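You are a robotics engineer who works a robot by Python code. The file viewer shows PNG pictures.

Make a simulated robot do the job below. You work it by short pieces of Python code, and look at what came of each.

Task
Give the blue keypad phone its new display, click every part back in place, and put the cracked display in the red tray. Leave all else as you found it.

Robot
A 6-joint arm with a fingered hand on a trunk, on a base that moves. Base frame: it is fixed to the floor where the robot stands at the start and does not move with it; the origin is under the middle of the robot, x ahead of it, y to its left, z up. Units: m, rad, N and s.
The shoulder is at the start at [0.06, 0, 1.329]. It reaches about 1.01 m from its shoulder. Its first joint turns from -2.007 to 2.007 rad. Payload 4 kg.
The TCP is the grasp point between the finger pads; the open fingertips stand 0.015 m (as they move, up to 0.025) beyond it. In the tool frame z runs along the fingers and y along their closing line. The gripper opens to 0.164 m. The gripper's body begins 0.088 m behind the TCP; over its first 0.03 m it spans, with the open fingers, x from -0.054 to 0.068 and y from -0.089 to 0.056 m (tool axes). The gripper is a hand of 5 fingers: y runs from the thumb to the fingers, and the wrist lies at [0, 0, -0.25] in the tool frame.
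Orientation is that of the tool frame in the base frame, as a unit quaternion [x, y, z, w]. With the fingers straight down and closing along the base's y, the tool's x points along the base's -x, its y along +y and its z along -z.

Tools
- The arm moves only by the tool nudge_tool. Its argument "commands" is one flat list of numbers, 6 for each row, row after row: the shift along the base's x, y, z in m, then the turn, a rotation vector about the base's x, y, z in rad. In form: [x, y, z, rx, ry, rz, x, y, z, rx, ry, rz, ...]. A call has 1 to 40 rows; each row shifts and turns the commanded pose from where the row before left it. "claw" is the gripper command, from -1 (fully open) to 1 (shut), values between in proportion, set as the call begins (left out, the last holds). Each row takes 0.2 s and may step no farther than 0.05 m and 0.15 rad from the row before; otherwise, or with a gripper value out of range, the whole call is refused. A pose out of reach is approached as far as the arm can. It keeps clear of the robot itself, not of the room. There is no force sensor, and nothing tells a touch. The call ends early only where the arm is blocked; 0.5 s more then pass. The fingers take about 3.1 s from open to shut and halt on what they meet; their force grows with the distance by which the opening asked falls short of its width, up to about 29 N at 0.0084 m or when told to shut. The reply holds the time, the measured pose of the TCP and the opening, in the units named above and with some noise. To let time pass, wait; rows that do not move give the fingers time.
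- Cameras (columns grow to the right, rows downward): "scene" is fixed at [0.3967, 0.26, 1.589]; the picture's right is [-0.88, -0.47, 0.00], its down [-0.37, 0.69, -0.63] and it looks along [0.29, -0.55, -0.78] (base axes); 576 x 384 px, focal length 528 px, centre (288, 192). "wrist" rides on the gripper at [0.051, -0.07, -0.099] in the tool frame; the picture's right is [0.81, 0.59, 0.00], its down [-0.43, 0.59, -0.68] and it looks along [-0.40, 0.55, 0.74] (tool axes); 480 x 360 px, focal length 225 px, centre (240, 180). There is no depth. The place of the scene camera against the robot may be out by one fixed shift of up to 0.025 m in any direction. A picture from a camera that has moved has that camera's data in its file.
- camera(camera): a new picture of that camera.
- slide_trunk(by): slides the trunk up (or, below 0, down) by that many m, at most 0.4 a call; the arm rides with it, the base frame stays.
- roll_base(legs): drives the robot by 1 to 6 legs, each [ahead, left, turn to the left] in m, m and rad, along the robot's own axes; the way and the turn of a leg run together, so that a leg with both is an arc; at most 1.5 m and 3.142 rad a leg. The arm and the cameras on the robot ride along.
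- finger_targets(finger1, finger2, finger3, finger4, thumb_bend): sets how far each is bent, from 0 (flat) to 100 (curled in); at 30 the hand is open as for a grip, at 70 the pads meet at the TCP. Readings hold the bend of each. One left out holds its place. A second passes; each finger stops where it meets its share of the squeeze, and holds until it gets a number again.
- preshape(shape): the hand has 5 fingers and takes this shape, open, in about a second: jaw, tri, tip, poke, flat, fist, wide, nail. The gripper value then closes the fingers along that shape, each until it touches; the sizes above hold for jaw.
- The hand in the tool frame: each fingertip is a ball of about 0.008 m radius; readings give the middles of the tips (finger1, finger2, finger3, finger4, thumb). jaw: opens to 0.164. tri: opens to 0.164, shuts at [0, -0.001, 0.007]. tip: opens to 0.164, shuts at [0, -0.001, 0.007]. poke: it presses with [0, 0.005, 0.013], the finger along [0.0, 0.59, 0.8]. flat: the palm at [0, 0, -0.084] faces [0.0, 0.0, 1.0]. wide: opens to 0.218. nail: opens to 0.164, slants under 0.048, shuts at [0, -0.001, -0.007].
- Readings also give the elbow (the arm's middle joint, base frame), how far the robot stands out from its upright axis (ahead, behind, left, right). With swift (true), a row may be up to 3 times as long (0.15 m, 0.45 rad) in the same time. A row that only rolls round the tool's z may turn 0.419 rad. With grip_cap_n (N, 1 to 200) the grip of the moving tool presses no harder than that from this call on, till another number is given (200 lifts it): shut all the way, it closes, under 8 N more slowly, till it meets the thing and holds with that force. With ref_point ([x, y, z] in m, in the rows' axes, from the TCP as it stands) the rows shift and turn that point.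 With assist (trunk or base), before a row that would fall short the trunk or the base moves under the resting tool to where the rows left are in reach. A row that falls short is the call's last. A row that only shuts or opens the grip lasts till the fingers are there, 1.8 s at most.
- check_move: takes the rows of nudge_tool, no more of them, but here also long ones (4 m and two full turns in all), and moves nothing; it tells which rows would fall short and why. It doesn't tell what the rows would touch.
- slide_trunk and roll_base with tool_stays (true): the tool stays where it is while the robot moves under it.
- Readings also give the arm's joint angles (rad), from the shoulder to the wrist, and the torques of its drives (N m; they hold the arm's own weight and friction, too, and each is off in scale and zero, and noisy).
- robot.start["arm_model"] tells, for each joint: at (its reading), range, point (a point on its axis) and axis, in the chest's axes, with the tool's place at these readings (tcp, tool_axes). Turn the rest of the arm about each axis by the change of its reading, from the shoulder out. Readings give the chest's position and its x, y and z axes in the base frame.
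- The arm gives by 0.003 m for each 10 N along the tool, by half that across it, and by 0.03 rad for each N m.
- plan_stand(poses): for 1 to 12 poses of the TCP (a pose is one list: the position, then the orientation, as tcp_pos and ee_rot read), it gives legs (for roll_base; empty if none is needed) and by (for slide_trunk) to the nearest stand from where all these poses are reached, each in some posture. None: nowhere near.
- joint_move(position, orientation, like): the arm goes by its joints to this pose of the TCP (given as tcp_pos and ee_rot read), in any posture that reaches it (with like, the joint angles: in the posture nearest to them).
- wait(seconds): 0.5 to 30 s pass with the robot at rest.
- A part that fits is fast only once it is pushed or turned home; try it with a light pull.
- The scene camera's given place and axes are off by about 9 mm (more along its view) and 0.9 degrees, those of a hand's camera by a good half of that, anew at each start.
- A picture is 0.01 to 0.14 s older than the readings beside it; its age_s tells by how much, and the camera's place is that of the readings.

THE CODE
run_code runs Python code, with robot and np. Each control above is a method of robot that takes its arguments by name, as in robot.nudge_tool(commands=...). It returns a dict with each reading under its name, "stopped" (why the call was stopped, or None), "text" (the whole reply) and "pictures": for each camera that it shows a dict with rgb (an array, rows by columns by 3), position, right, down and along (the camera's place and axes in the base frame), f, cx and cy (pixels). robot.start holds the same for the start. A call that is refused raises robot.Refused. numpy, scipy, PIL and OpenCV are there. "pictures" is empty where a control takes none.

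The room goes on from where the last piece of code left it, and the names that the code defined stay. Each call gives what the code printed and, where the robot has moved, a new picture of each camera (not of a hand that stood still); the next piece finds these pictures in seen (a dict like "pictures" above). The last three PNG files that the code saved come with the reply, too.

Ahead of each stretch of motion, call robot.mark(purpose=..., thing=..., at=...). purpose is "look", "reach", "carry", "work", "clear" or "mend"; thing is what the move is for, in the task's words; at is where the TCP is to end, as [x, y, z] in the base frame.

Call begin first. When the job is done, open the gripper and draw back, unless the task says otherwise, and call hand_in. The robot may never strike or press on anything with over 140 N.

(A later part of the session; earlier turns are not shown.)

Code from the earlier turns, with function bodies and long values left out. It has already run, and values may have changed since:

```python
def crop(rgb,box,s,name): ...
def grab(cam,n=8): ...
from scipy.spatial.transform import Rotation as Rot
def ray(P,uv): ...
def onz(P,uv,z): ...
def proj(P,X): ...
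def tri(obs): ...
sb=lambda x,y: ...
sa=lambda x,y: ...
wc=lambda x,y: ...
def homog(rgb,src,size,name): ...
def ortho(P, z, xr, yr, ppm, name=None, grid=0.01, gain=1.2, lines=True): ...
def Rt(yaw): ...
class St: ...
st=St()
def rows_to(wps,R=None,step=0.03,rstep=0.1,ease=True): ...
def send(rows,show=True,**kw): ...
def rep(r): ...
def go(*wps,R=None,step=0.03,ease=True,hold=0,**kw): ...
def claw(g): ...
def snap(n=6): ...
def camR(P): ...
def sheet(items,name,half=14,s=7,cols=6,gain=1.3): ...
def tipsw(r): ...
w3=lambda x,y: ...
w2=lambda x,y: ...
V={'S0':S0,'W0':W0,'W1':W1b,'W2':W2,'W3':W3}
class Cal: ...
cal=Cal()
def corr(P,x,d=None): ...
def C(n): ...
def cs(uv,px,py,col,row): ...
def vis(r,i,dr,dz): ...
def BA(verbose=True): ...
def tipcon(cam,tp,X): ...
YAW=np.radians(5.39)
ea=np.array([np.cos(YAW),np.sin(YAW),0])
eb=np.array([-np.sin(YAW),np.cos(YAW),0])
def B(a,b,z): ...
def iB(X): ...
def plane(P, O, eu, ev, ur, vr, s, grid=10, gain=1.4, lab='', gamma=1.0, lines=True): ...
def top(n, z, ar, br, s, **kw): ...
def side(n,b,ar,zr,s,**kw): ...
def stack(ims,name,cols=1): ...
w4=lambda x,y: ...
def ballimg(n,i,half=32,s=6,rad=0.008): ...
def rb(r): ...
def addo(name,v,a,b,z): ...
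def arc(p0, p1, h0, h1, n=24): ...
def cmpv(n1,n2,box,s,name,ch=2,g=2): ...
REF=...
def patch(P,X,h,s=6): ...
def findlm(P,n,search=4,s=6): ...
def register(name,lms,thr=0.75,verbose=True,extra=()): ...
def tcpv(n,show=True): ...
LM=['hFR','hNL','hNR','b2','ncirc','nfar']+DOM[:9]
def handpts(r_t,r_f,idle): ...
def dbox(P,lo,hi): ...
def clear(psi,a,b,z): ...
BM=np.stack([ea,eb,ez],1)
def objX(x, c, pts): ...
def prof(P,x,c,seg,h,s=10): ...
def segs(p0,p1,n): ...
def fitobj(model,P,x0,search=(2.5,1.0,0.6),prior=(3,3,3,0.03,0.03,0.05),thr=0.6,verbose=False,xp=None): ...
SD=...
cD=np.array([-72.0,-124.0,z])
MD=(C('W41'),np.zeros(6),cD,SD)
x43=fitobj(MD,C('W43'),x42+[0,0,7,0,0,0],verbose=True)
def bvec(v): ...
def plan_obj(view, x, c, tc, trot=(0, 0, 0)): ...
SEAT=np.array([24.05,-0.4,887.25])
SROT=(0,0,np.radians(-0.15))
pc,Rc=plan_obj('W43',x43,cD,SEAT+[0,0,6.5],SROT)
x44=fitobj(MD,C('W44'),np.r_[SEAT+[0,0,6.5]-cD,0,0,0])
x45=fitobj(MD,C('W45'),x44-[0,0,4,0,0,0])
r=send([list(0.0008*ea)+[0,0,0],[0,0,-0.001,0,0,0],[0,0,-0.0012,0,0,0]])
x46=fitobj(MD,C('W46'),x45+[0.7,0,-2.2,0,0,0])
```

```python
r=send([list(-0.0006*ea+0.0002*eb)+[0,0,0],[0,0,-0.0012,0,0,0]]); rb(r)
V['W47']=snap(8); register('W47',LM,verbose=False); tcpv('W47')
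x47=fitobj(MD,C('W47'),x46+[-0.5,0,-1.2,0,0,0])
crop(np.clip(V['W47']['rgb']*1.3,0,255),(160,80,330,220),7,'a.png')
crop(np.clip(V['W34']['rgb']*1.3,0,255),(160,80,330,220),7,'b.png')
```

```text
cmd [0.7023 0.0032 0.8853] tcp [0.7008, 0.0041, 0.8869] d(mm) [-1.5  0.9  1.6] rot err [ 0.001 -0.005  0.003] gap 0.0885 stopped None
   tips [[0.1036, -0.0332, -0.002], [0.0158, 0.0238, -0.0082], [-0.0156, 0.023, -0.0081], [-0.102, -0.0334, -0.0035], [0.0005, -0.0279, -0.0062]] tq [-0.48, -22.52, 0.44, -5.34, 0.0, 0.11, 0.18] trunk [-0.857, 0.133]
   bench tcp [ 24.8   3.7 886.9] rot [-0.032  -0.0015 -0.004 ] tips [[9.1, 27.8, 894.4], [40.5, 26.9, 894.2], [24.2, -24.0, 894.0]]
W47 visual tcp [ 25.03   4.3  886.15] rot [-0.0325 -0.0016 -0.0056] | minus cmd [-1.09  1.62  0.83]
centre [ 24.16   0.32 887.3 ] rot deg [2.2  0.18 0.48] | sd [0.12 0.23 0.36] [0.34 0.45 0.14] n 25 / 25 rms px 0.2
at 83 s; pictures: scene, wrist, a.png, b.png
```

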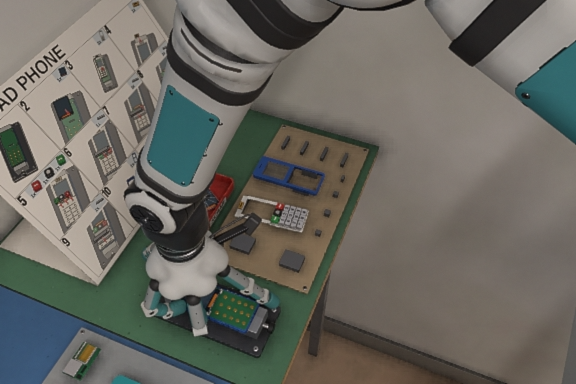

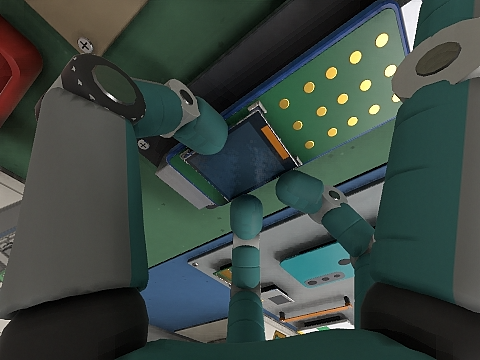

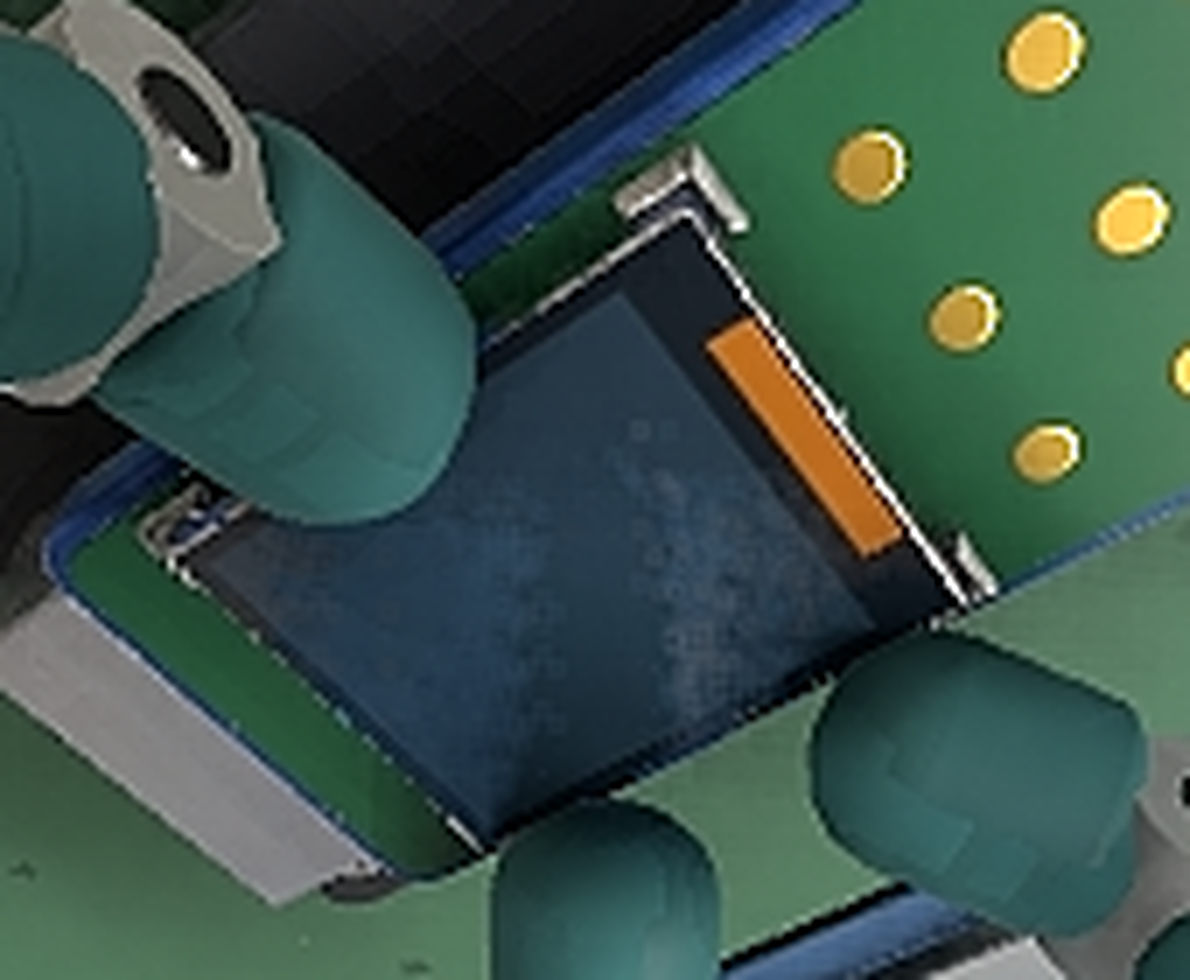

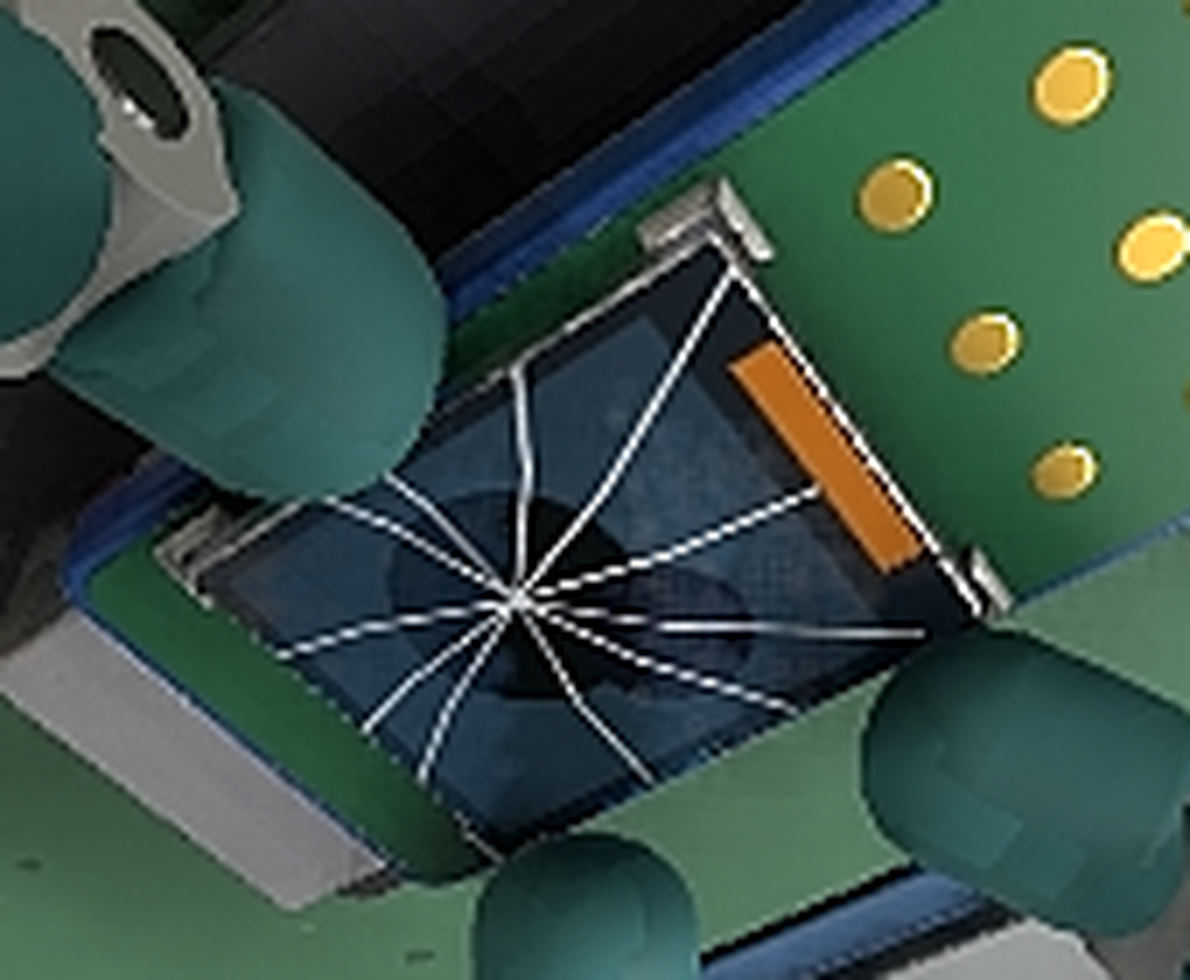

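```python
robot.mark(purpose='work',thing='new display: press it home',at=B(25,4,885.5).tolist())
r=send([list(-0.0006*eb)+[0,0,0]]+[[0,0,-0.0015,0,0,0]]*3+[[0]*6]); rb(r)
V['W48']=snap(8); register('W48',LM,verbose=False); tcpv('W48')
SD2=[s for k,s in enumerate(SD) if k not in (13,14,15)]+segs((-88,-106.2,867.6),(-62,-106.2,867.6),0)
MD2=(MD[0],MD[1],cD,SD2)
x48=fitobj(MD2,C('W48'),np.r_[SEAT-cD,0,0,0],prior=(3,3,3,0.01,0.01,0.05),verbose=True)
for n in ('W33','W34','W35','W47'): fitobj(MD2,C(n),np.r_[SEAT-cD,0,0,0],prior=(3,3,3,0.01,0.01,0.05))
crop(np.clip(V['W48']['rgb']*1.3,0,255),(160,80,330,220),7,'a.png')
cmpv('W47','W48',(160,80,330,220),7,'b.png',ch=0,g=1.6)
```

```text
cmd [0.7023 0.0026 0.8808] tcp [0.7014, 0.0039, 0.8858] d(mm) [-0.9  1.3  5. ] rot err [-0.003 -0.003  0.003] gap 0.0886 stopped None
   tips [[0.1036, -0.0332, -0.002], [0.0154, 0.0228, -0.0083], [-0.0156, 0.023, -0.0081], [-0.102, -0.0334, -0.0035], [0.0005, -0.0279, -0.0062]] tq [-0.24, -20.5, 0.64, -4.12, -0.37, -0.37, 0.06] trunk [-0.857, 0.133]
   bench tcp [ 25.3   3.4 885.8] rot [-0.036   0.0003 -0.004 ] tips [[10.1, 26.6, 893.3], [41.1, 26.6, 893.0], [24.7, -24.2, 893.0]]
W48 visual tcp [ 25.     3.15 885.33] rot [-0.0343 -0.0007 -0.0051] | minus cmd [-1.12  1.06  4.51]
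centre [ 24.13  -0.67 887.28] rot deg [ 0.03  0.27 -0.05] | sd [0.07 0.12 0.2 ] [0.33 0.25 0.13] n 22 / 22 rms px 0.08
[(0, 0.03), (1, -0.04), (2, -0.08), (3, 0.03), (4, -0.03), (5, 0.0), (6, 0.04), (7, -0.04), (8, 0.01), (9, 0.02), (10, -0.03), (11, -0.22), (12, 0.27), (13, -0.02), (14, 0.0), (15, 0.02), (16, 0.0), (17, 0.01), (18, 0.05), (19, 0.06), (20, -0.13), (21, 0.05)]
centre [ 24.04  -0.38 887.19] rot deg [ 0.23  0.01 -0.12] | sd [0.08 0.14 0.22] [0.35 0.25 0.14] n 22 / 22 rms px 0.14
centre [ 23.99  -0.35 887.21] rot deg [0.3  0.2  0.07] | sd [0.08 0.16 0.23] [0.37 0.24 0.13] n 22 / 22 rms px 0.15
centre [ 24.2  -0.8 887.3] rot deg [ 0.06  0.28 -0.04] | sd [0.07 0.14 0.2 ] [0.31 0.23 0.13] n 22 / 22 rms px 0.11
centre [ 24.24   0.11 887.05] rot deg [ 0.39 -0.07 -0.03] | sd [0.07 0.12 0.19] [0.33 0.23 0.13] n 22 / 22 rms px 0.06
at 84 s; pictures: scene, wrist, a.png, b.png
```

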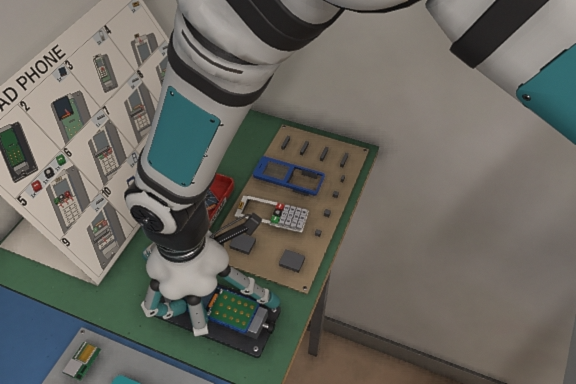

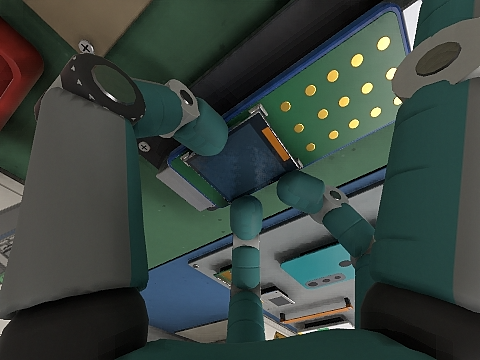

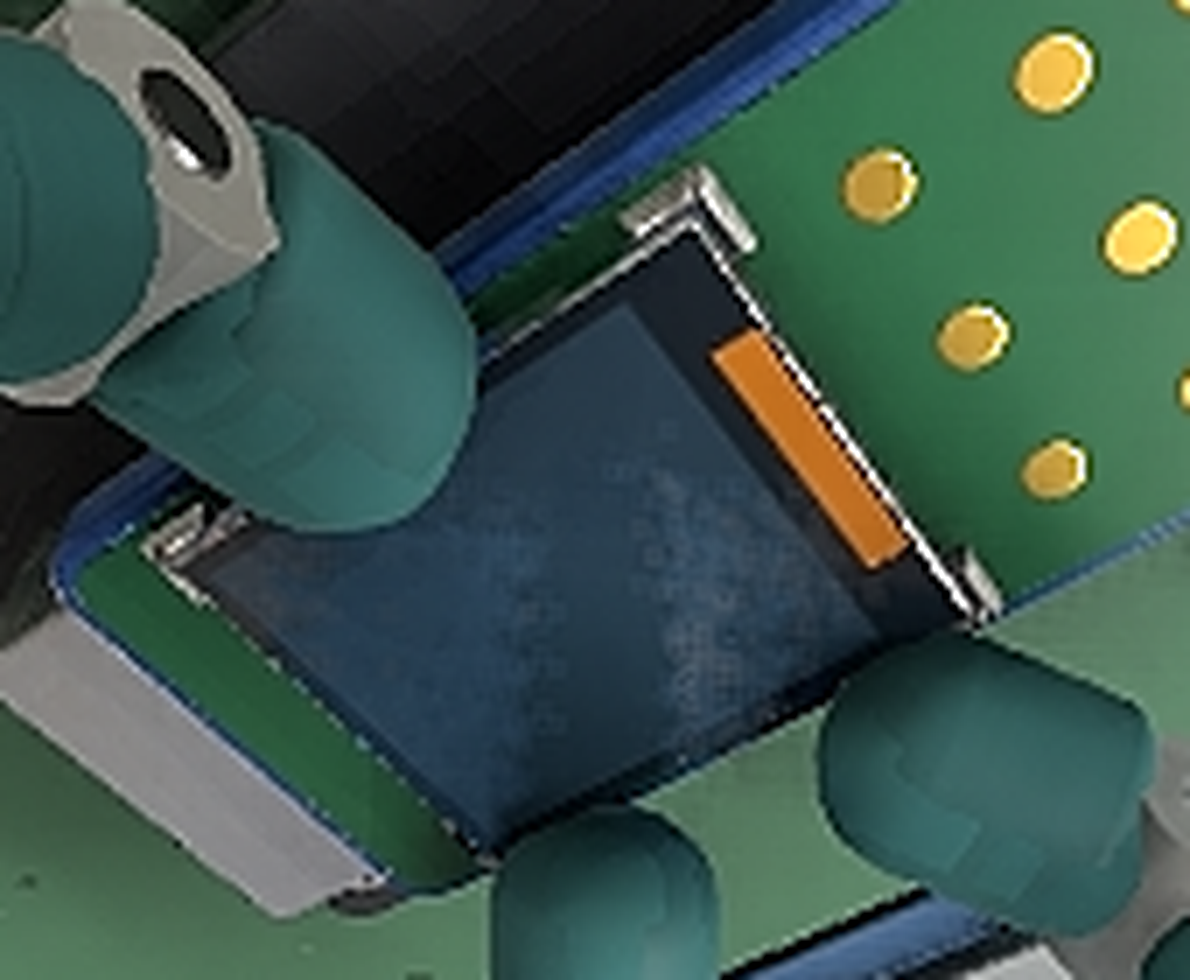

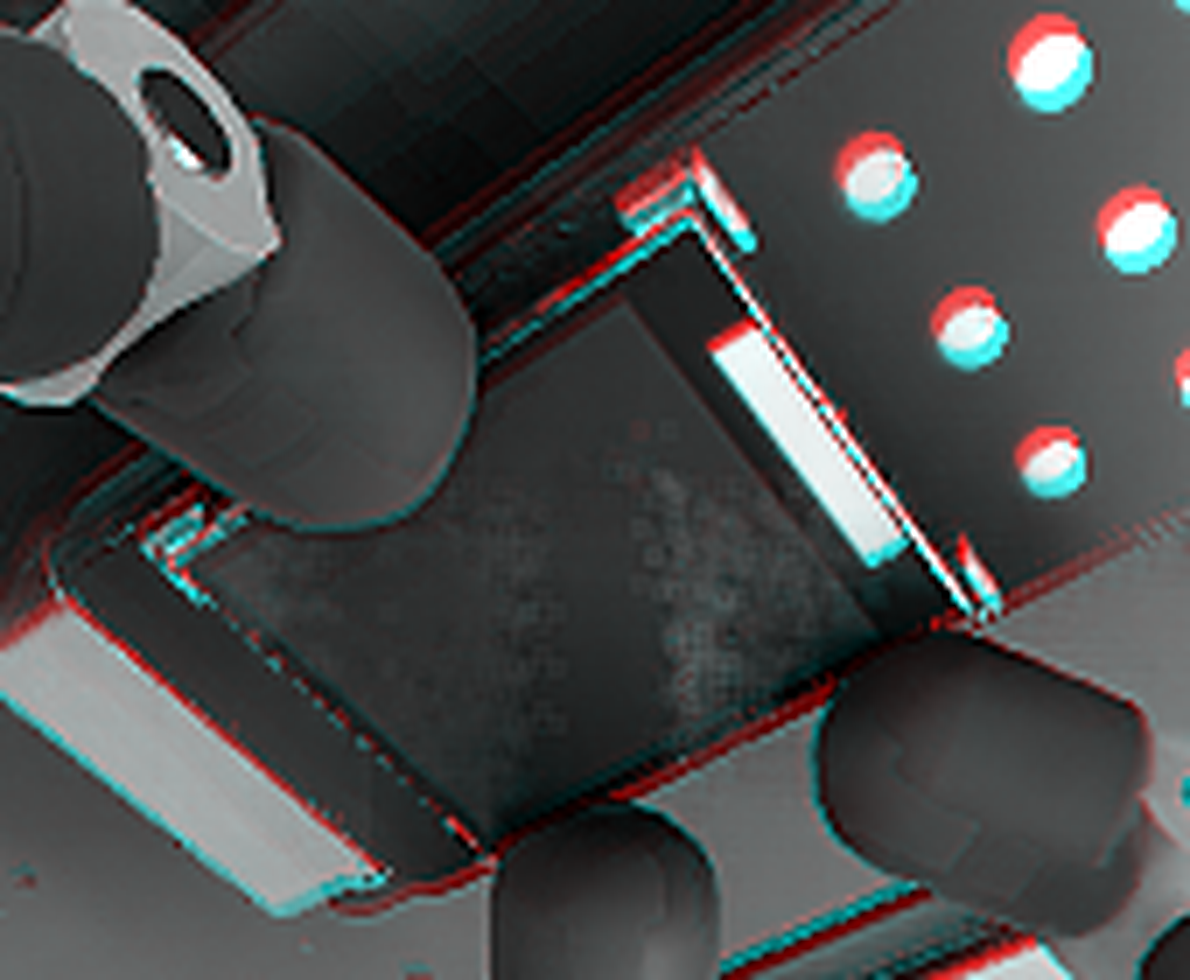

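```python
r=send([[0,0,-0.0015,0,0,0]]*2+[[0]*6]); rb(r)
V['W49']=snap(8); register('W49',LM,verbose=False); tcpv('W49')
x49=fitobj(MD2,C('W49'),np.r_[SEAT-cD,0,0,0],prior=(3,3,3,0.01,0.01,0.05))
robot.mark(purpose='work',thing='new display: light pull to check',at=B(25,4,887).tolist())
r=send([list(0.0002*eb+[0,0,0.003])+[0,0,0]]*2+[[0,0,0.002,0,0,0],[0,0,0.001,0,0,0]]); rb(r)
V['W50']=snap(8); register('W50',LM,verbose=False); tcpv('W50')
x50=fitobj(MD2,C('W50'),np.r_[SEAT-cD,0,0,0],prior=(3,3,3,0.01,0.01,0.05))
cmpv('W49','W50',(160,80,330,220),7,'b.png',ch=0,g=1.6)
```

```text
cmd [0.7023 0.0026 0.8778] tcp [0.7011, 0.0043, 0.883] d(mm) [-1.2  1.7  5.2] rot err [-0.003 -0.007  0.003] gap 0.091 stopped None
   tips [[0.1056, -0.0341, -0.0038], [0.0154, 0.0228, -0.0083], [-0.0152, 0.0227, -0.0086], [-0.1087, -0.036, -0.0085], [-0.0001, -0.0285, -0.0086]] tq [0.19, -16.93, 0.7, -3.95, -0.23, -0.27, 0.01] trunk [-0.857, 0.133]
   bench tcp [ 25.1   3.9 883. ] rot [-0.0359 -0.0037 -0.004 ] tips [[9.8, 27.0, 890.5], [40.4, 26.8, 890.8], [25.1, -24.3, 892.6]]
W49 visual tcp [ 25.19   3.53 883.81] rot [-0.0352 -0.0032 -0.0059] | minus cmd [-0.93  1.45  5.99]
centre [ 24.2   -0.52 887.09] rot deg [ 0.3  -0.06 -0.06] | sd [0.07 0.13 0.2 ] [0.34 0.25 0.14] n 22 / 22 rms px 0.11
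cmd [0.7023 0.003  0.8868] tcp [0.6995, 0.004, 0.8862] d(mm) [-2.8  1.  -0.6] rot err [-0.001 -0.001  0.005] gap 0.0951 stopped None
   tips [[0.1097, -0.0356, -0.0081], [0.0154, 0.0228, -0.0083], [-0.015, 0.023, -0.0079], [-0.1109, -0.0358, -0.0106], [-0.0006, -0.0291, -0.0071]] tq [0.55, -23.13, 1.09, -4.78, -0.04, 0.2, 0.12] trunk [-0.857, 0.133]
   bench tcp [ 23.5   3.7 886.2] rot [-0.0341  0.0024 -0.002 ] tips [[8.1, 26.8, 893.8], [38.5, 26.9, 893.2], [24.0, -25.1, 894.3]]
W50 visual tcp [ 24.46   3.8  887.08] rot [-0.0319 -0.0003 -0.0045] | minus cmd [-1.66  1.32  0.26]
centre [ 23.56  -0.5  889.2 ] rot deg [ 0.8  -0.84 -0.1 ] | sd [0.1  0.25 0.28] [0.53 0.38 0.22] n 21 / 22 rms px 0.09
at 86 s; pictures: scene, wrist, b.png
```

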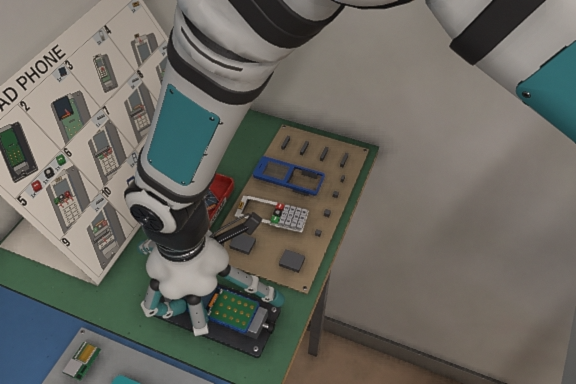

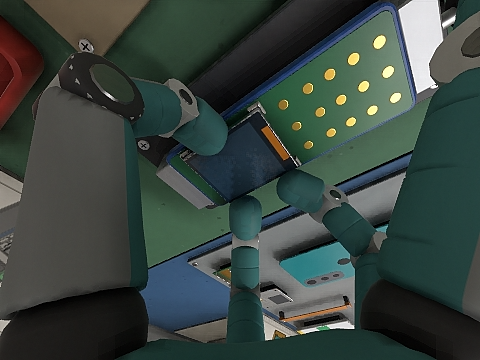

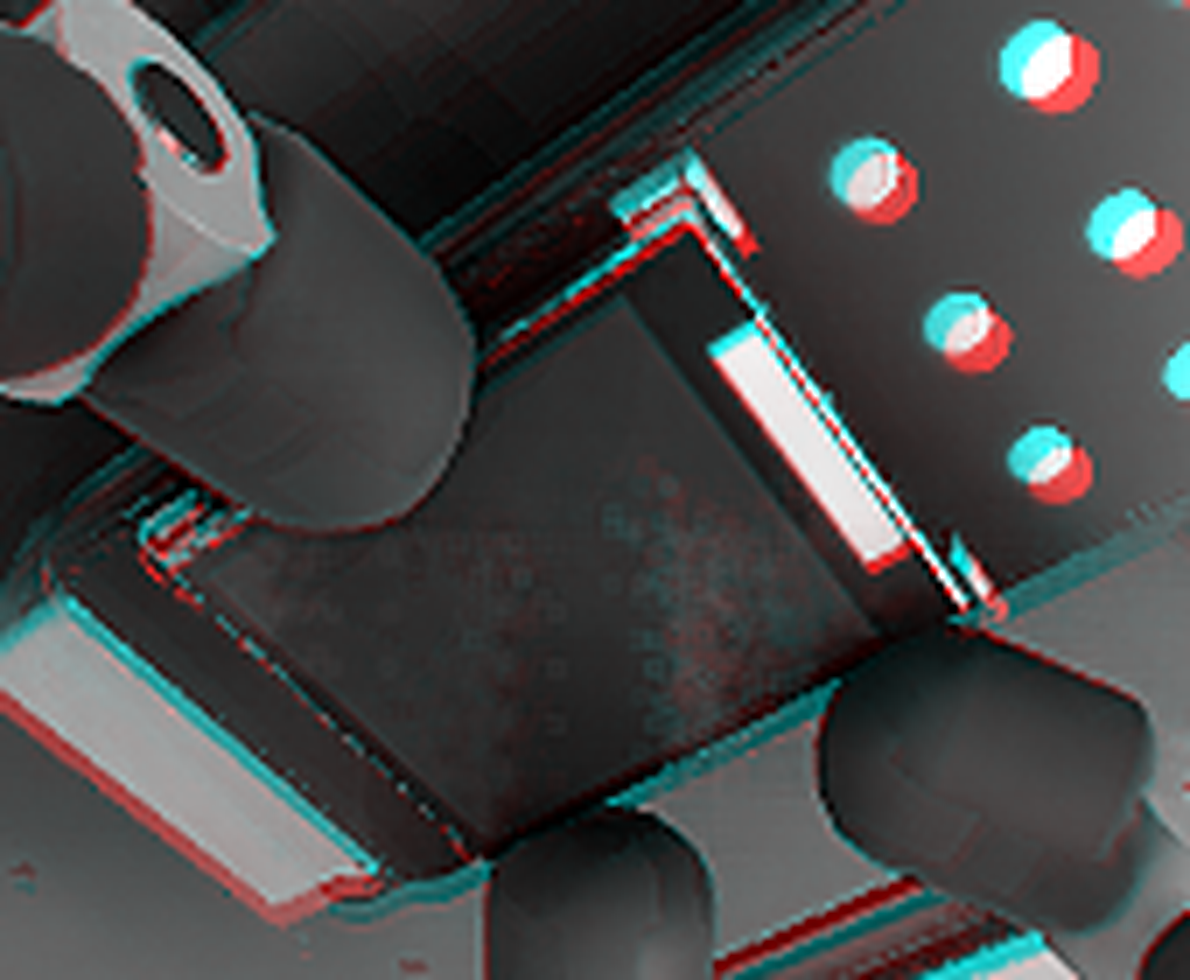

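```python
z=892.5
SC_=segs((-57.9,-19,z),(-57.9,19,z),3)+segs((-55,-20.5,z),(-6,-20.5,z),3)+segs((-55,20.5,z),(-28,20.5,z),2)+segs((-3,-18,z),(-3,18,z),2)+segs((3.6,-15,z),(3.6,15,z),3)+segs((46,-15,z),(46,15,z),3)+segs((14,-17.6,z),(43,-17.6,z),2)+segs((6,17.6,z),(43,17.6,z),3)\
   +segs((-55,25.2,z),(-36,25.2,z),1)+segs((-8,25.2,z),(1,25.2,z),1)+segs((27,25.2,z),(52,25.2,z),2)+segs((-54,-25.2,z),(-15,-25.2,z),3)+segs((28,-25.2,z),(44,-25.2,z),1)+segs((54.2,-4.5,z),(54.2,4.5,z),1)+segs((61,5,z),(61,19,z),1)+segs((-61.3,-18,z),(-61.3,18,z),2)
cC=np.array([0,0,z]); MC=(C('W5'),np.zeros(6),cC,SC_)
print('cover, W4 free, W6 gripped'); fitobj(MC,C('W4'),np.zeros(6),prior=(3,3,3,.01,.01,.05)); fitobj(MC,C('W6'),np.zeros(6),prior=(3,3,3,.01,.01,.05))
print('keys against fixed landmarks while the frame was gripped and pulled')
for n in ('W20','W22','W23','W24','W25','W26'):
    register(n,['hFR','ncirc','nfar','crack'],verbose=False)
    out=[]
    for k in ('red','blk','grn'):
        uv,sc=findlm(C(n),k); out.append(iB(onz(C(n),uv,cal.X[k][2]))-iB(cal.X[k]))
    print(n,np.round(np.mean(out,0),2))
for n in ('W20','W22','W23','W24'): register(n,REF.keys() & {'hFR','ncirc','nfar','crack','red','blk','grn'},verbose=False)
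print('crack centre against key domes')
for n in ('W32','W33','W34','W35'):
    uv,sc=findlm(C(n),'crack'); print(n,np.round(iB(onz(C(n),uv,cal.X['crack'][2]))-iB(cal.X['crack']),2))
stack([top(n,887.3,(-8,56),(-27,27),9,gain=1.4,grid=5,lines=False) for n in ('W33','W35','W49','W50')],'a.png',cols=2)
```

```text
cover, W4 free, W6 gripped
centre [  0.01   0.12 892.31] rot deg [-0.13 -0.18  0.  ] | sd [0.03 0.06 0.1 ] [0.19 0.13 0.08] n 32 / 33 rms px 0.14
centre [  0.03  -0.02 892.5 ] rot deg [-0.05 -0.07 -0.03] | sd [0.03 0.04 0.06] [0.13 0.08 0.06] n 33 / 33 rms px 0.1
keys against fixed landmarks while the frame was gripped and pulled
W20 [ 0.07 -0.04  0.  ]
W22 [-0.24 -0.03  0.  ]
W23 [-0.15  0.12  0.  ]
W24 [-0.2   0.05  0.  ]
W25 [-0.14  0.08  0.  ]
W26 [-0.18  0.05  0.  ]
crack centre against key domes
W32 [0.16 0.1  0.  ]
W33 [0.06 0.04 0.  ]
W34 [ 0.08 -0.    0.  ]
W35 [ 0.28 -0.32  0.  ]
at 86 s; pictures: a.png
```

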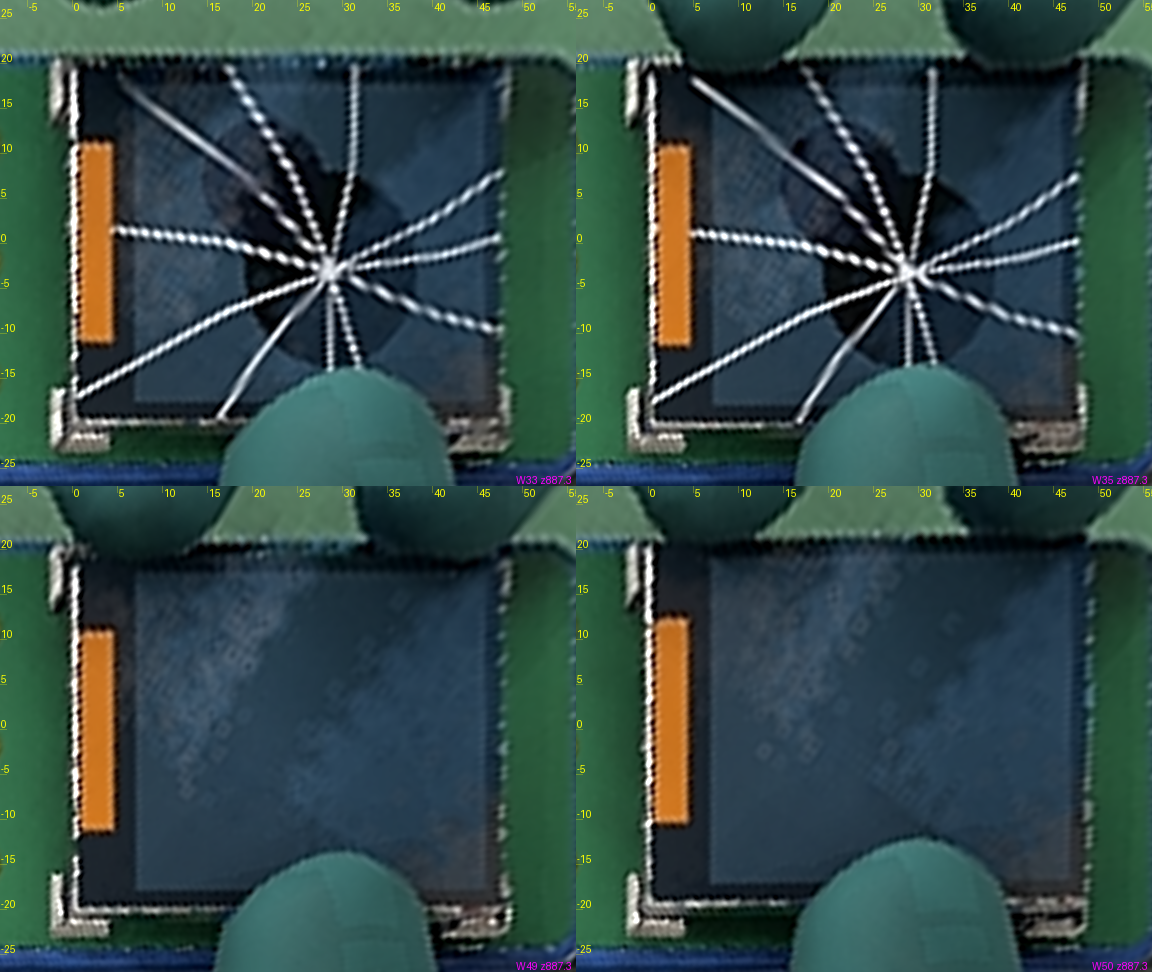

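```python
robot.mark(purpose='work',thing='new display: lift clear and seat again',at=B(25,4,885).tolist())
r=send([[0,0,0.004,0,0,0],[0,0,0.004,0,0,0],list(0.0002*ea+[0,0,-0.003])+[0,0,0],list(0.0002*ea+[0,0,-0.0035])+[0,0,0]]); rb(r)
V['W51']=snap(8); register('W51',LM,verbose=False); tcpv('W51')
x51=fitobj(MD2,C('W51'),x50+[0.4,0,2,0,0,0],prior=(3,3,3,0.02,0.02,0.05))
```

```text
cmd [0.7027 0.0031 0.8883] tcp [0.701, 0.0049, 0.8911] d(mm) [-1.7  1.8  2.8] rot err [-0.001 -0.001  0.005] gap 0.0958 stopped None
   tips [[0.1105, -0.0365, -0.0088], [0.0154, 0.0228, -0.0083], [-0.015, 0.023, -0.0079], [-0.1109, -0.0358, -0.0106], [-0.0006, -0.0291, -0.0071]] tq [-0.21, -23.47, 0.61, -4.98, -0.21, -0.01, 0.03] trunk [-0.857, 0.133]
   bench tcp [ 25.    4.5 891.1] rot [-0.0341  0.0024 -0.002 ] tips [[9.7, 27.6, 898.7], [40.1, 27.7, 898.1], [25.6, -24.4, 899.2]]
W51 visual tcp [ 25.35   3.9  889.99] rot [-0.0329 -0.0006 -0.0049] | minus cmd [-1.17  1.42  1.67]
centre [ 24.51  -0.14 891.87] rot deg [ 1.3  -1.16  0.06] | sd [0.09 0.23 0.27] [0.52 0.37 0.21] n 21 / 22 rms px 0.08
at 88 s; pictures: scene, wrist
```

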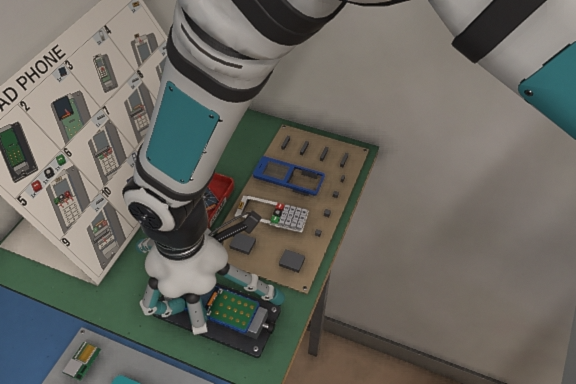

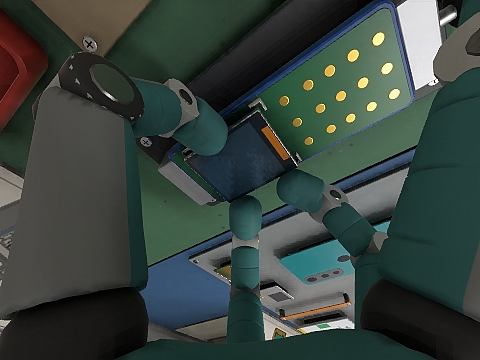

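```python
r=send([list(-0.0005*ea-0.0003*eb+[0,0,-0.001])+[0,0,0]]+[[0,0,-0.0012,0,0,0]]*3); rb(r)
V['W52']=snap(8); register('W52',LM,verbose=False); tcpv('W52')
x52=fitobj(MD2,C('W52'),np.r_[SEAT-cD,0,0,0],prior=(3,3,3,0.02,0.02,0.05))
crop(np.clip(V['W52']['rgb']*1.3,0,255),(160,80,330,220),7,'a.png')
```

```text
cmd [0.7022 0.0027 0.8837] tcp [0.7003, 0.0032, 0.8853] d(mm) [-1.9  0.5  1.6] rot err [-0.001 -0.001  0.005] gap 0.0958 stopped None
   tips [[0.1105, -0.0365, -0.0088], [0.0157, 0.0228, -0.0069], [-0.015, 0.023, -0.0079], [-0.1109, -0.0358, -0.0106], [-0.0008, -0.0295, -0.0081]] tq [0.48, -22.62, 0.77, -5.02, -0.44, -0.23, 0.11] trunk [-0.857, 0.133]
   bench tcp [ 24.2   2.8 885.3] rot [-0.0341  0.0024 -0.002 ] tips [[8.6, 25.9, 891.5], [39.3, 26.1, 892.3], [25.0, -26.4, 894.4]]
W52 visual tcp [ 25.24   3.31 885.52] rot [-0.0332 -0.0004 -0.005 ] | minus cmd [-0.77  1.13  1.8 ]
centre [ 24.31  -0.92 887.73] rot deg [ 0.21 -0.32 -0.21] | sd [0.08 0.15 0.21] [0.38 0.27 0.15] n 22 / 22 rms px 0.11
at 88 s; pictures: scene, wrist, a.png
```

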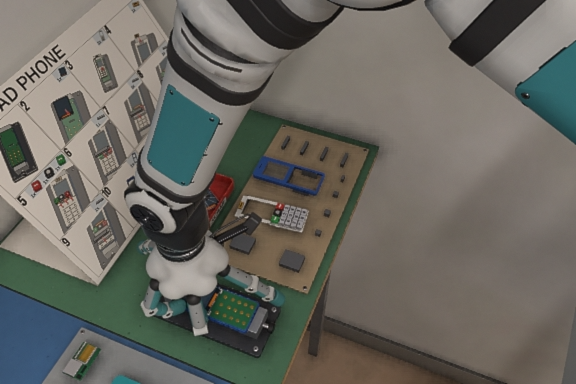

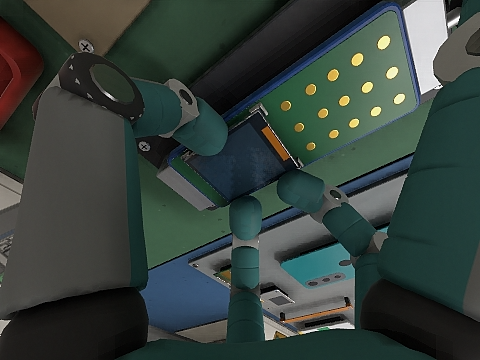

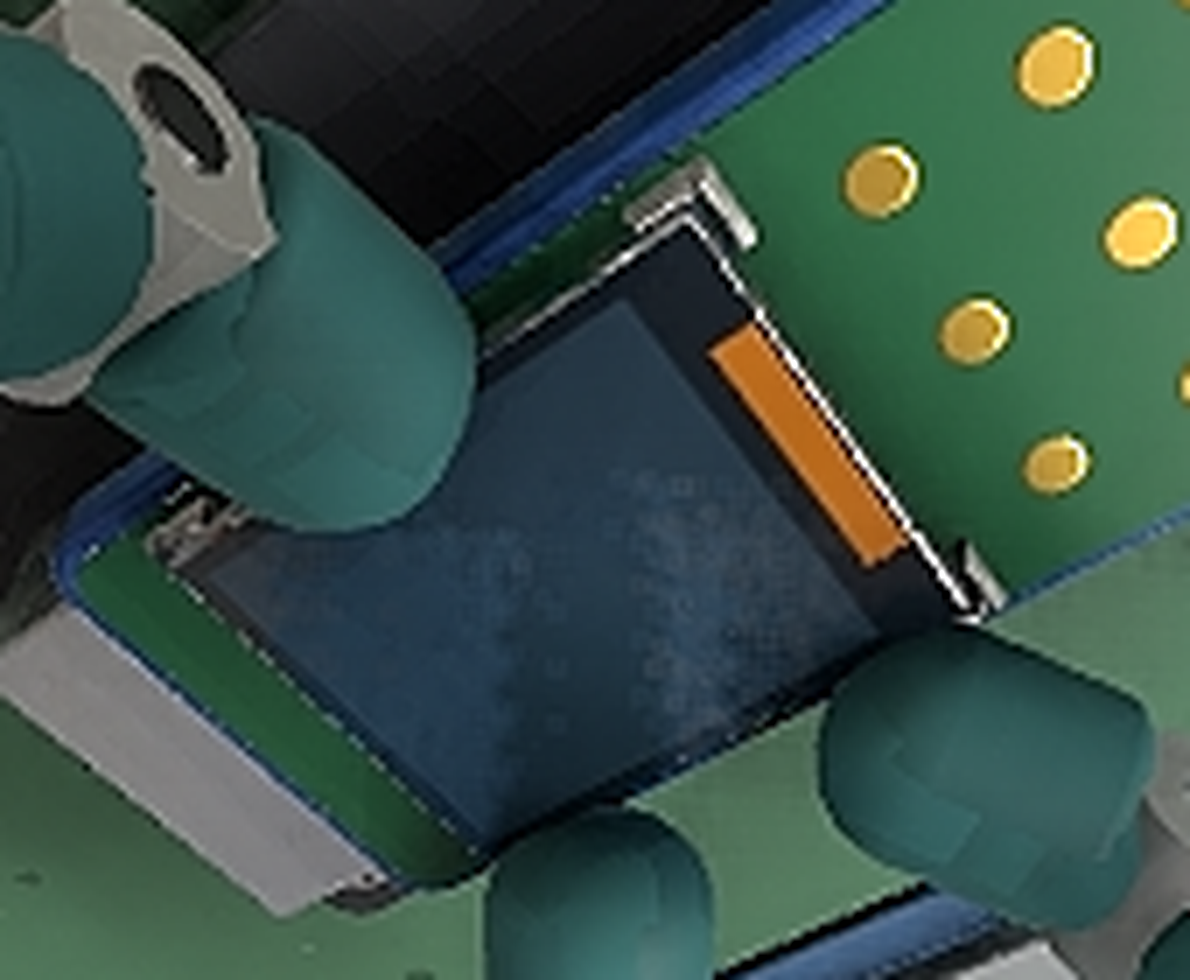

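```python
robot.mark(purpose='work',thing='new display: press it home from above',at=B(24,0,888.5).tolist())
r=send([[0,0,0.0006,0,0,0],[0]*6],claw=claw(0.047),show=False)
V['W53']=snap(8); register('W53',LM,verbose=False); tcpv('W53')
x53=fitobj(MD2,C('W53'),np.r_[SEAT-cD,0,0,0],prior=(3,3,3,0.01,0.01,0.05))
RS=Rot.from_rotvec([0.001,0.0,0.002])*Rt(YAW)
r=go(st.p+[0,0,0.006],st.p+[0,0,0.008]-0.002*ea-0.0015*eb,R=RS,step=0.005,show=False)
r=send(np.zeros((1,6)),claw=claw(0.026)); rb(r); print(r['bend'])
V['W54']=snap(8); register('W54',LM,verbose=False); tcpv('W54')
crop(np.clip(V['W54']['rgb']*1.3,0,255),(160,80,330,220),7,'a.png')
stack([top(n,887.3,(-8,56),(-27,27),9,gain=1.4,grid=5,lines=False) for n in ('W33','W53')],'b.png',cols=2)
```

```text
W53 visual tcp [ 24.95   2.97 884.89] rot [-0.0318 -0.0005 -0.0051] | minus cmd [-1.07  0.78  0.57]
centre [ 24.3   -0.76 887.25] rot deg [ 0.2   0.14 -0.12] | sd [0.08 0.14 0.22] [0.34 0.24 0.15] n 22 / 22 rms px 0.11
cmd [0.7003 0.001  0.8923] tcp [0.6991, 0.0022, 0.8927] d(mm) [-1.2  1.2  0.4] rot err [-0.003 -0.    -0.002] gap 0.0268 stopped None
   tips [[0.1077, -0.035, -0.0067], [0.0121, 0.0155, -0.0079], [-0.0109, 0.016, -0.0081], [-0.1075, -0.0354, -0.0073], [0.0002, -0.0196, -0.0092]] tq [-0.49, -23.77, 0.66, -5.27, -0.08, 0.09, 0.0] trunk [-0.857, 0.133]
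   bench tcp [ 22.9   2.  892.7] rot [-0.002  -0.0001 -0.    ] tips [[10.8, 17.5, 900.6], [33.8, 18.0, 900.8], [22.7, -17.6, 901.9]]
[9.0, 70.0, 71.0, 9.0, 58.0]
W54 visual tcp [ 23.01   2.3  892.64] rot [-0.0008  0.0005 -0.0025] | minus cmd [-1.01  1.62  0.32]
at 92 s; pictures: scene, wrist, a.png, b.png
```

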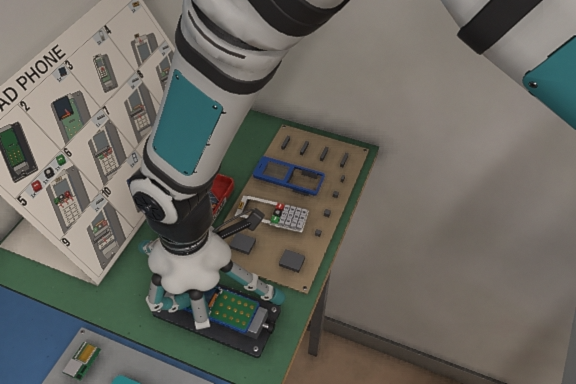

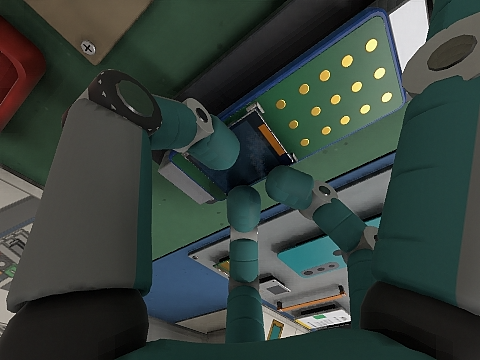

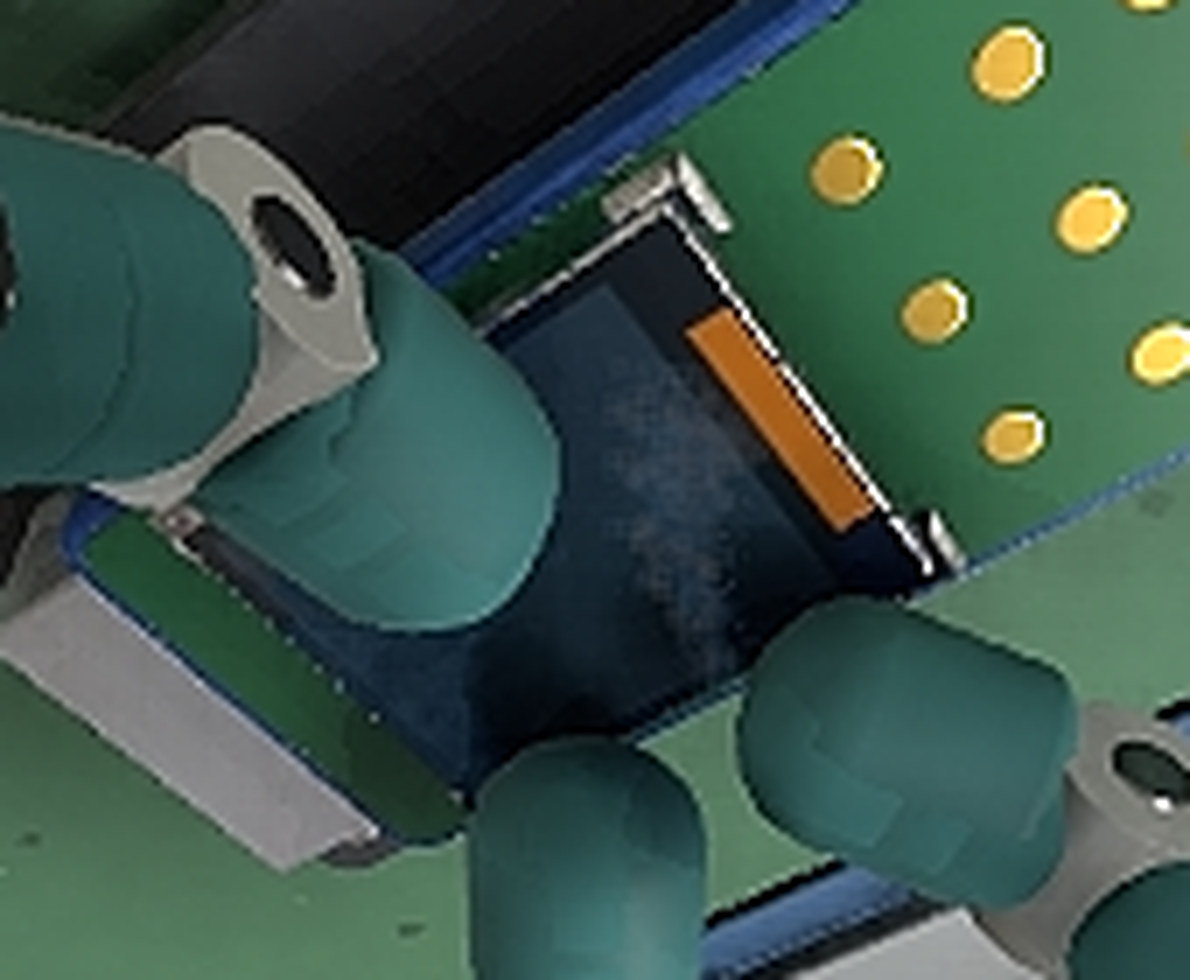

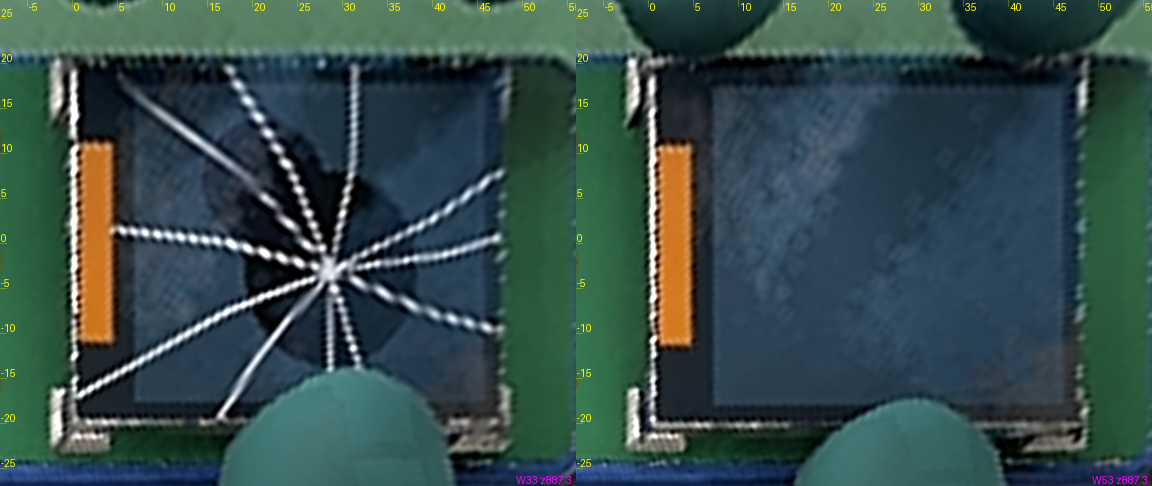

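```python
r=send([[0,0,-0.003,0,0,0]]+[[0,0,-0.002,0,0,0]]*5+[[0]*6]); rb(r); print(r['bend'])
V['W55']=snap(8); register('W55',LM,verbose=False); tcpv('W55')
SD3=[s for k,s in enumerate(SD) if k in (0,1,2,3,5,16,17,19,20,21,22,23,24)]
MD3=(MD[0],MD[1],cD,SD3)
for n in ('W33','W53','W54','W55'): fitobj(MD3,C(n),np.r_[SEAT-cD,0,0,0],prior=(3,3,0.05,0.001,0.001,0.05),search=(1,0.6))
crop(np.clip(V['W55']['rgb']*1.3,0,255),(160,80,330,220),7,'a.png')
```

```text
cmd [0.7003 0.001  0.8793] tcp [0.7, 0.0018, 0.8856] d(mm) [-0.3  0.8  6.3] rot err [-0.001 -0.002 -0.004] gap 0.0268 stopped None
   tips [[0.1088, -0.0354, -0.0076], [0.0119, 0.016, -0.009], [-0.011, 0.0159, -0.009], [-0.1108, -0.0357, -0.0091], [0.0, -0.0188, -0.0085]] tq [0.32, -16.64, 0.06, -3.98, -0.15, -0.58, 0.11] trunk [-0.857, 0.133]
   bench tcp [ 23.7   1.5 885.6] rot [ 0.0001 -0.002  -0.002 ] tips [[11.9, 17.5, 894.6], [34.8, 17.4, 894.6], [23.7, -17.3, 894.1]]
[5.0, 71.0, 71.0, 0.0, 58.0]
W55 visual tcp [ 24.03   1.38 886.54] rot [-0.0015 -0.003  -0.0026] | minus cmd [0.01 0.7  7.22]
centre [ 24.02  -0.4  887.25] rot deg [ 0.    0.   -0.06] | sd [0.03 0.08 0.05] [0.06 0.06 0.21] n 13 / 13 rms px 0.05
centre [ 24.31  -0.71 887.25] rot deg [0. 0. 0.] | sd [0.03 0.08 0.05] [0.06 0.06 0.2 ] n 13 / 13 rms px 0.04
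centre [ 24.31  -0.63 887.25] rot deg [ 0. -0. -0.] | sd [0.03 0.09 0.05] [0.06 0.06 0.21] n 13 / 13 rms px 0.05
centre [ 24.42  -0.7  887.25] rot deg [ 0.   -0.   -0.01] | sd [0.03 0.08 0.05] [0.06 0.06 0.2 ] n 13 / 13 rms px 0.04
at 94 s; pictures: scene, wrist, a.png
```

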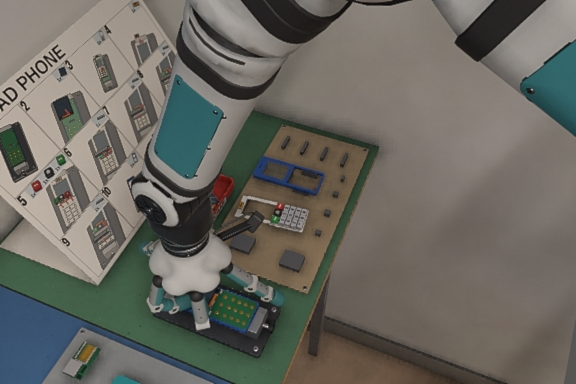

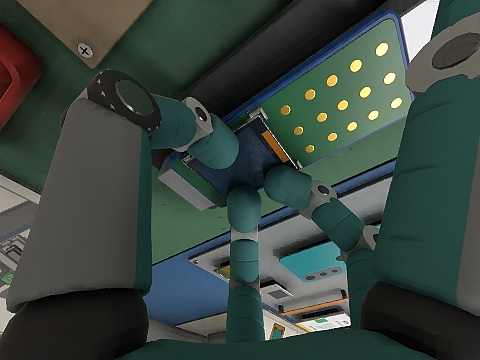

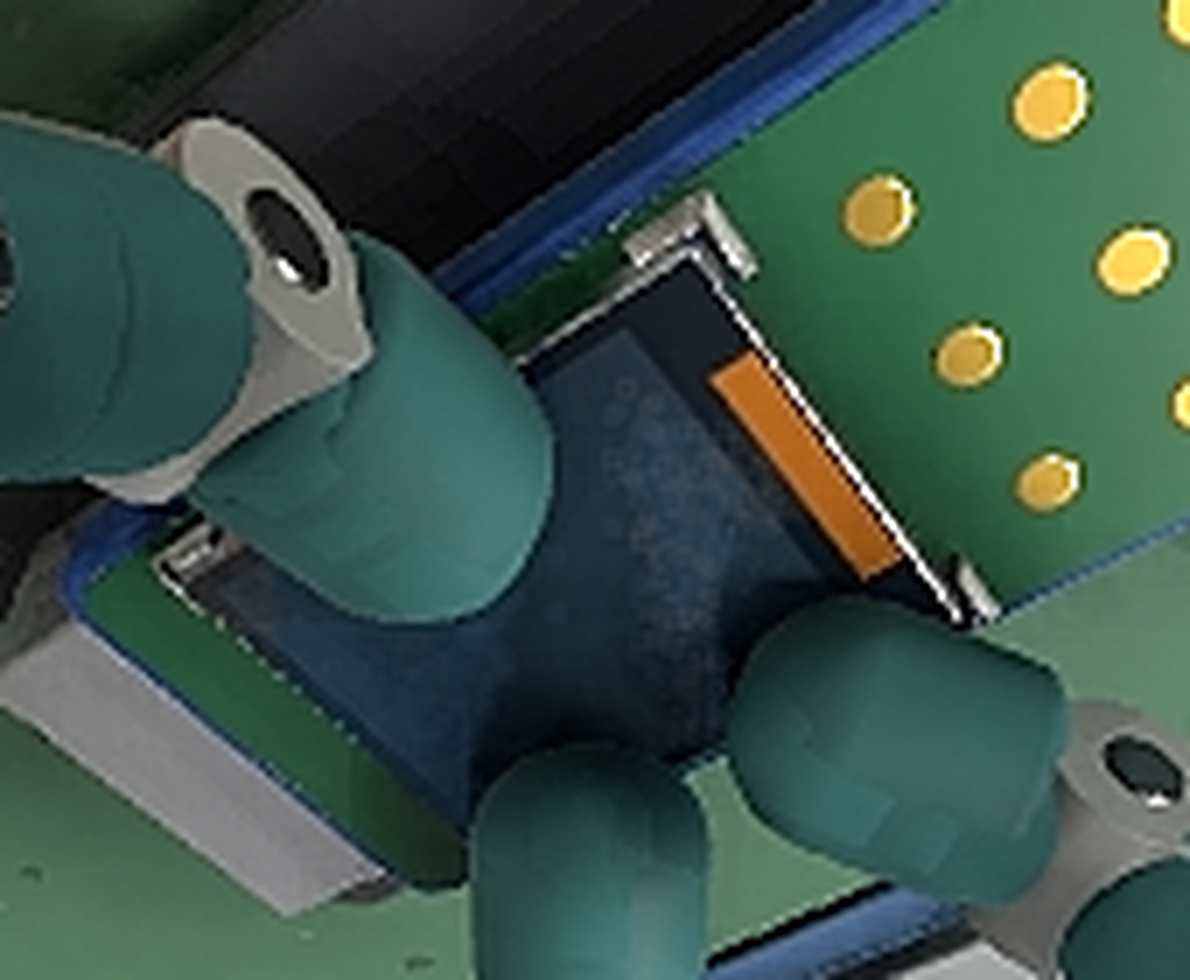

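```python
r=send([[0,0,0.003,0,0,0]]*2+[list(-0.0008*ea+0.0008*eb)+[0,0,0]]*2); rb(r)
V['W56']=snap(8); register('W56',LM,verbose=False); tcpv('W56')
fitobj(MD3,C('W56'),np.r_[SEAT-cD,0,0,0],prior=(3,3,0.05,0.001,0.001,0.05),search=(1,0.6))
cmpv('W55','W56',(160,80,330,220),7,'b.png',ch=0,g=1.6)
```

```text
cmd [0.6986 0.0025 0.8853] tcp [0.6988, 0.0018, 0.8888] d(mm) [ 0.2 -0.7  3.5] rot err [-0.003 -0.002 -0.004] gap 0.026 stopped None
   tips [[0.1088, -0.0354, -0.0076], [0.0129, 0.0179, -0.006], [-0.014, 0.0175, -0.0064], [-0.112, -0.0358, -0.0097], [0.0006, -0.0219, -0.0061]] tq [-0.59, -19.29, 0.58, -3.73, -0.09, 0.27, 0.02] trunk [-0.857, 0.133]
   bench tcp [ 22.5   1.6 888.8] rot [-0.0019 -0.0021 -0.002 ] tips [[9.7, 19.5, 894.7], [36.6, 19.1, 895.2], [21.9, -20.3, 894.9]]
W56 visual tcp [ 22.42   2.74 889.  ] rot [-0.0008 -0.0014 -0.0026] | minus cmd [-0.    0.45  3.68]
centre [ 24.26  -0.62 887.25] rot deg [ 0.    0.   -0.05] | sd [0.03 0.09 0.05] [0.06 0.06 0.23] n 13 / 13 rms px 0.06
at 95 s; pictures: scene, wrist, b.png
```

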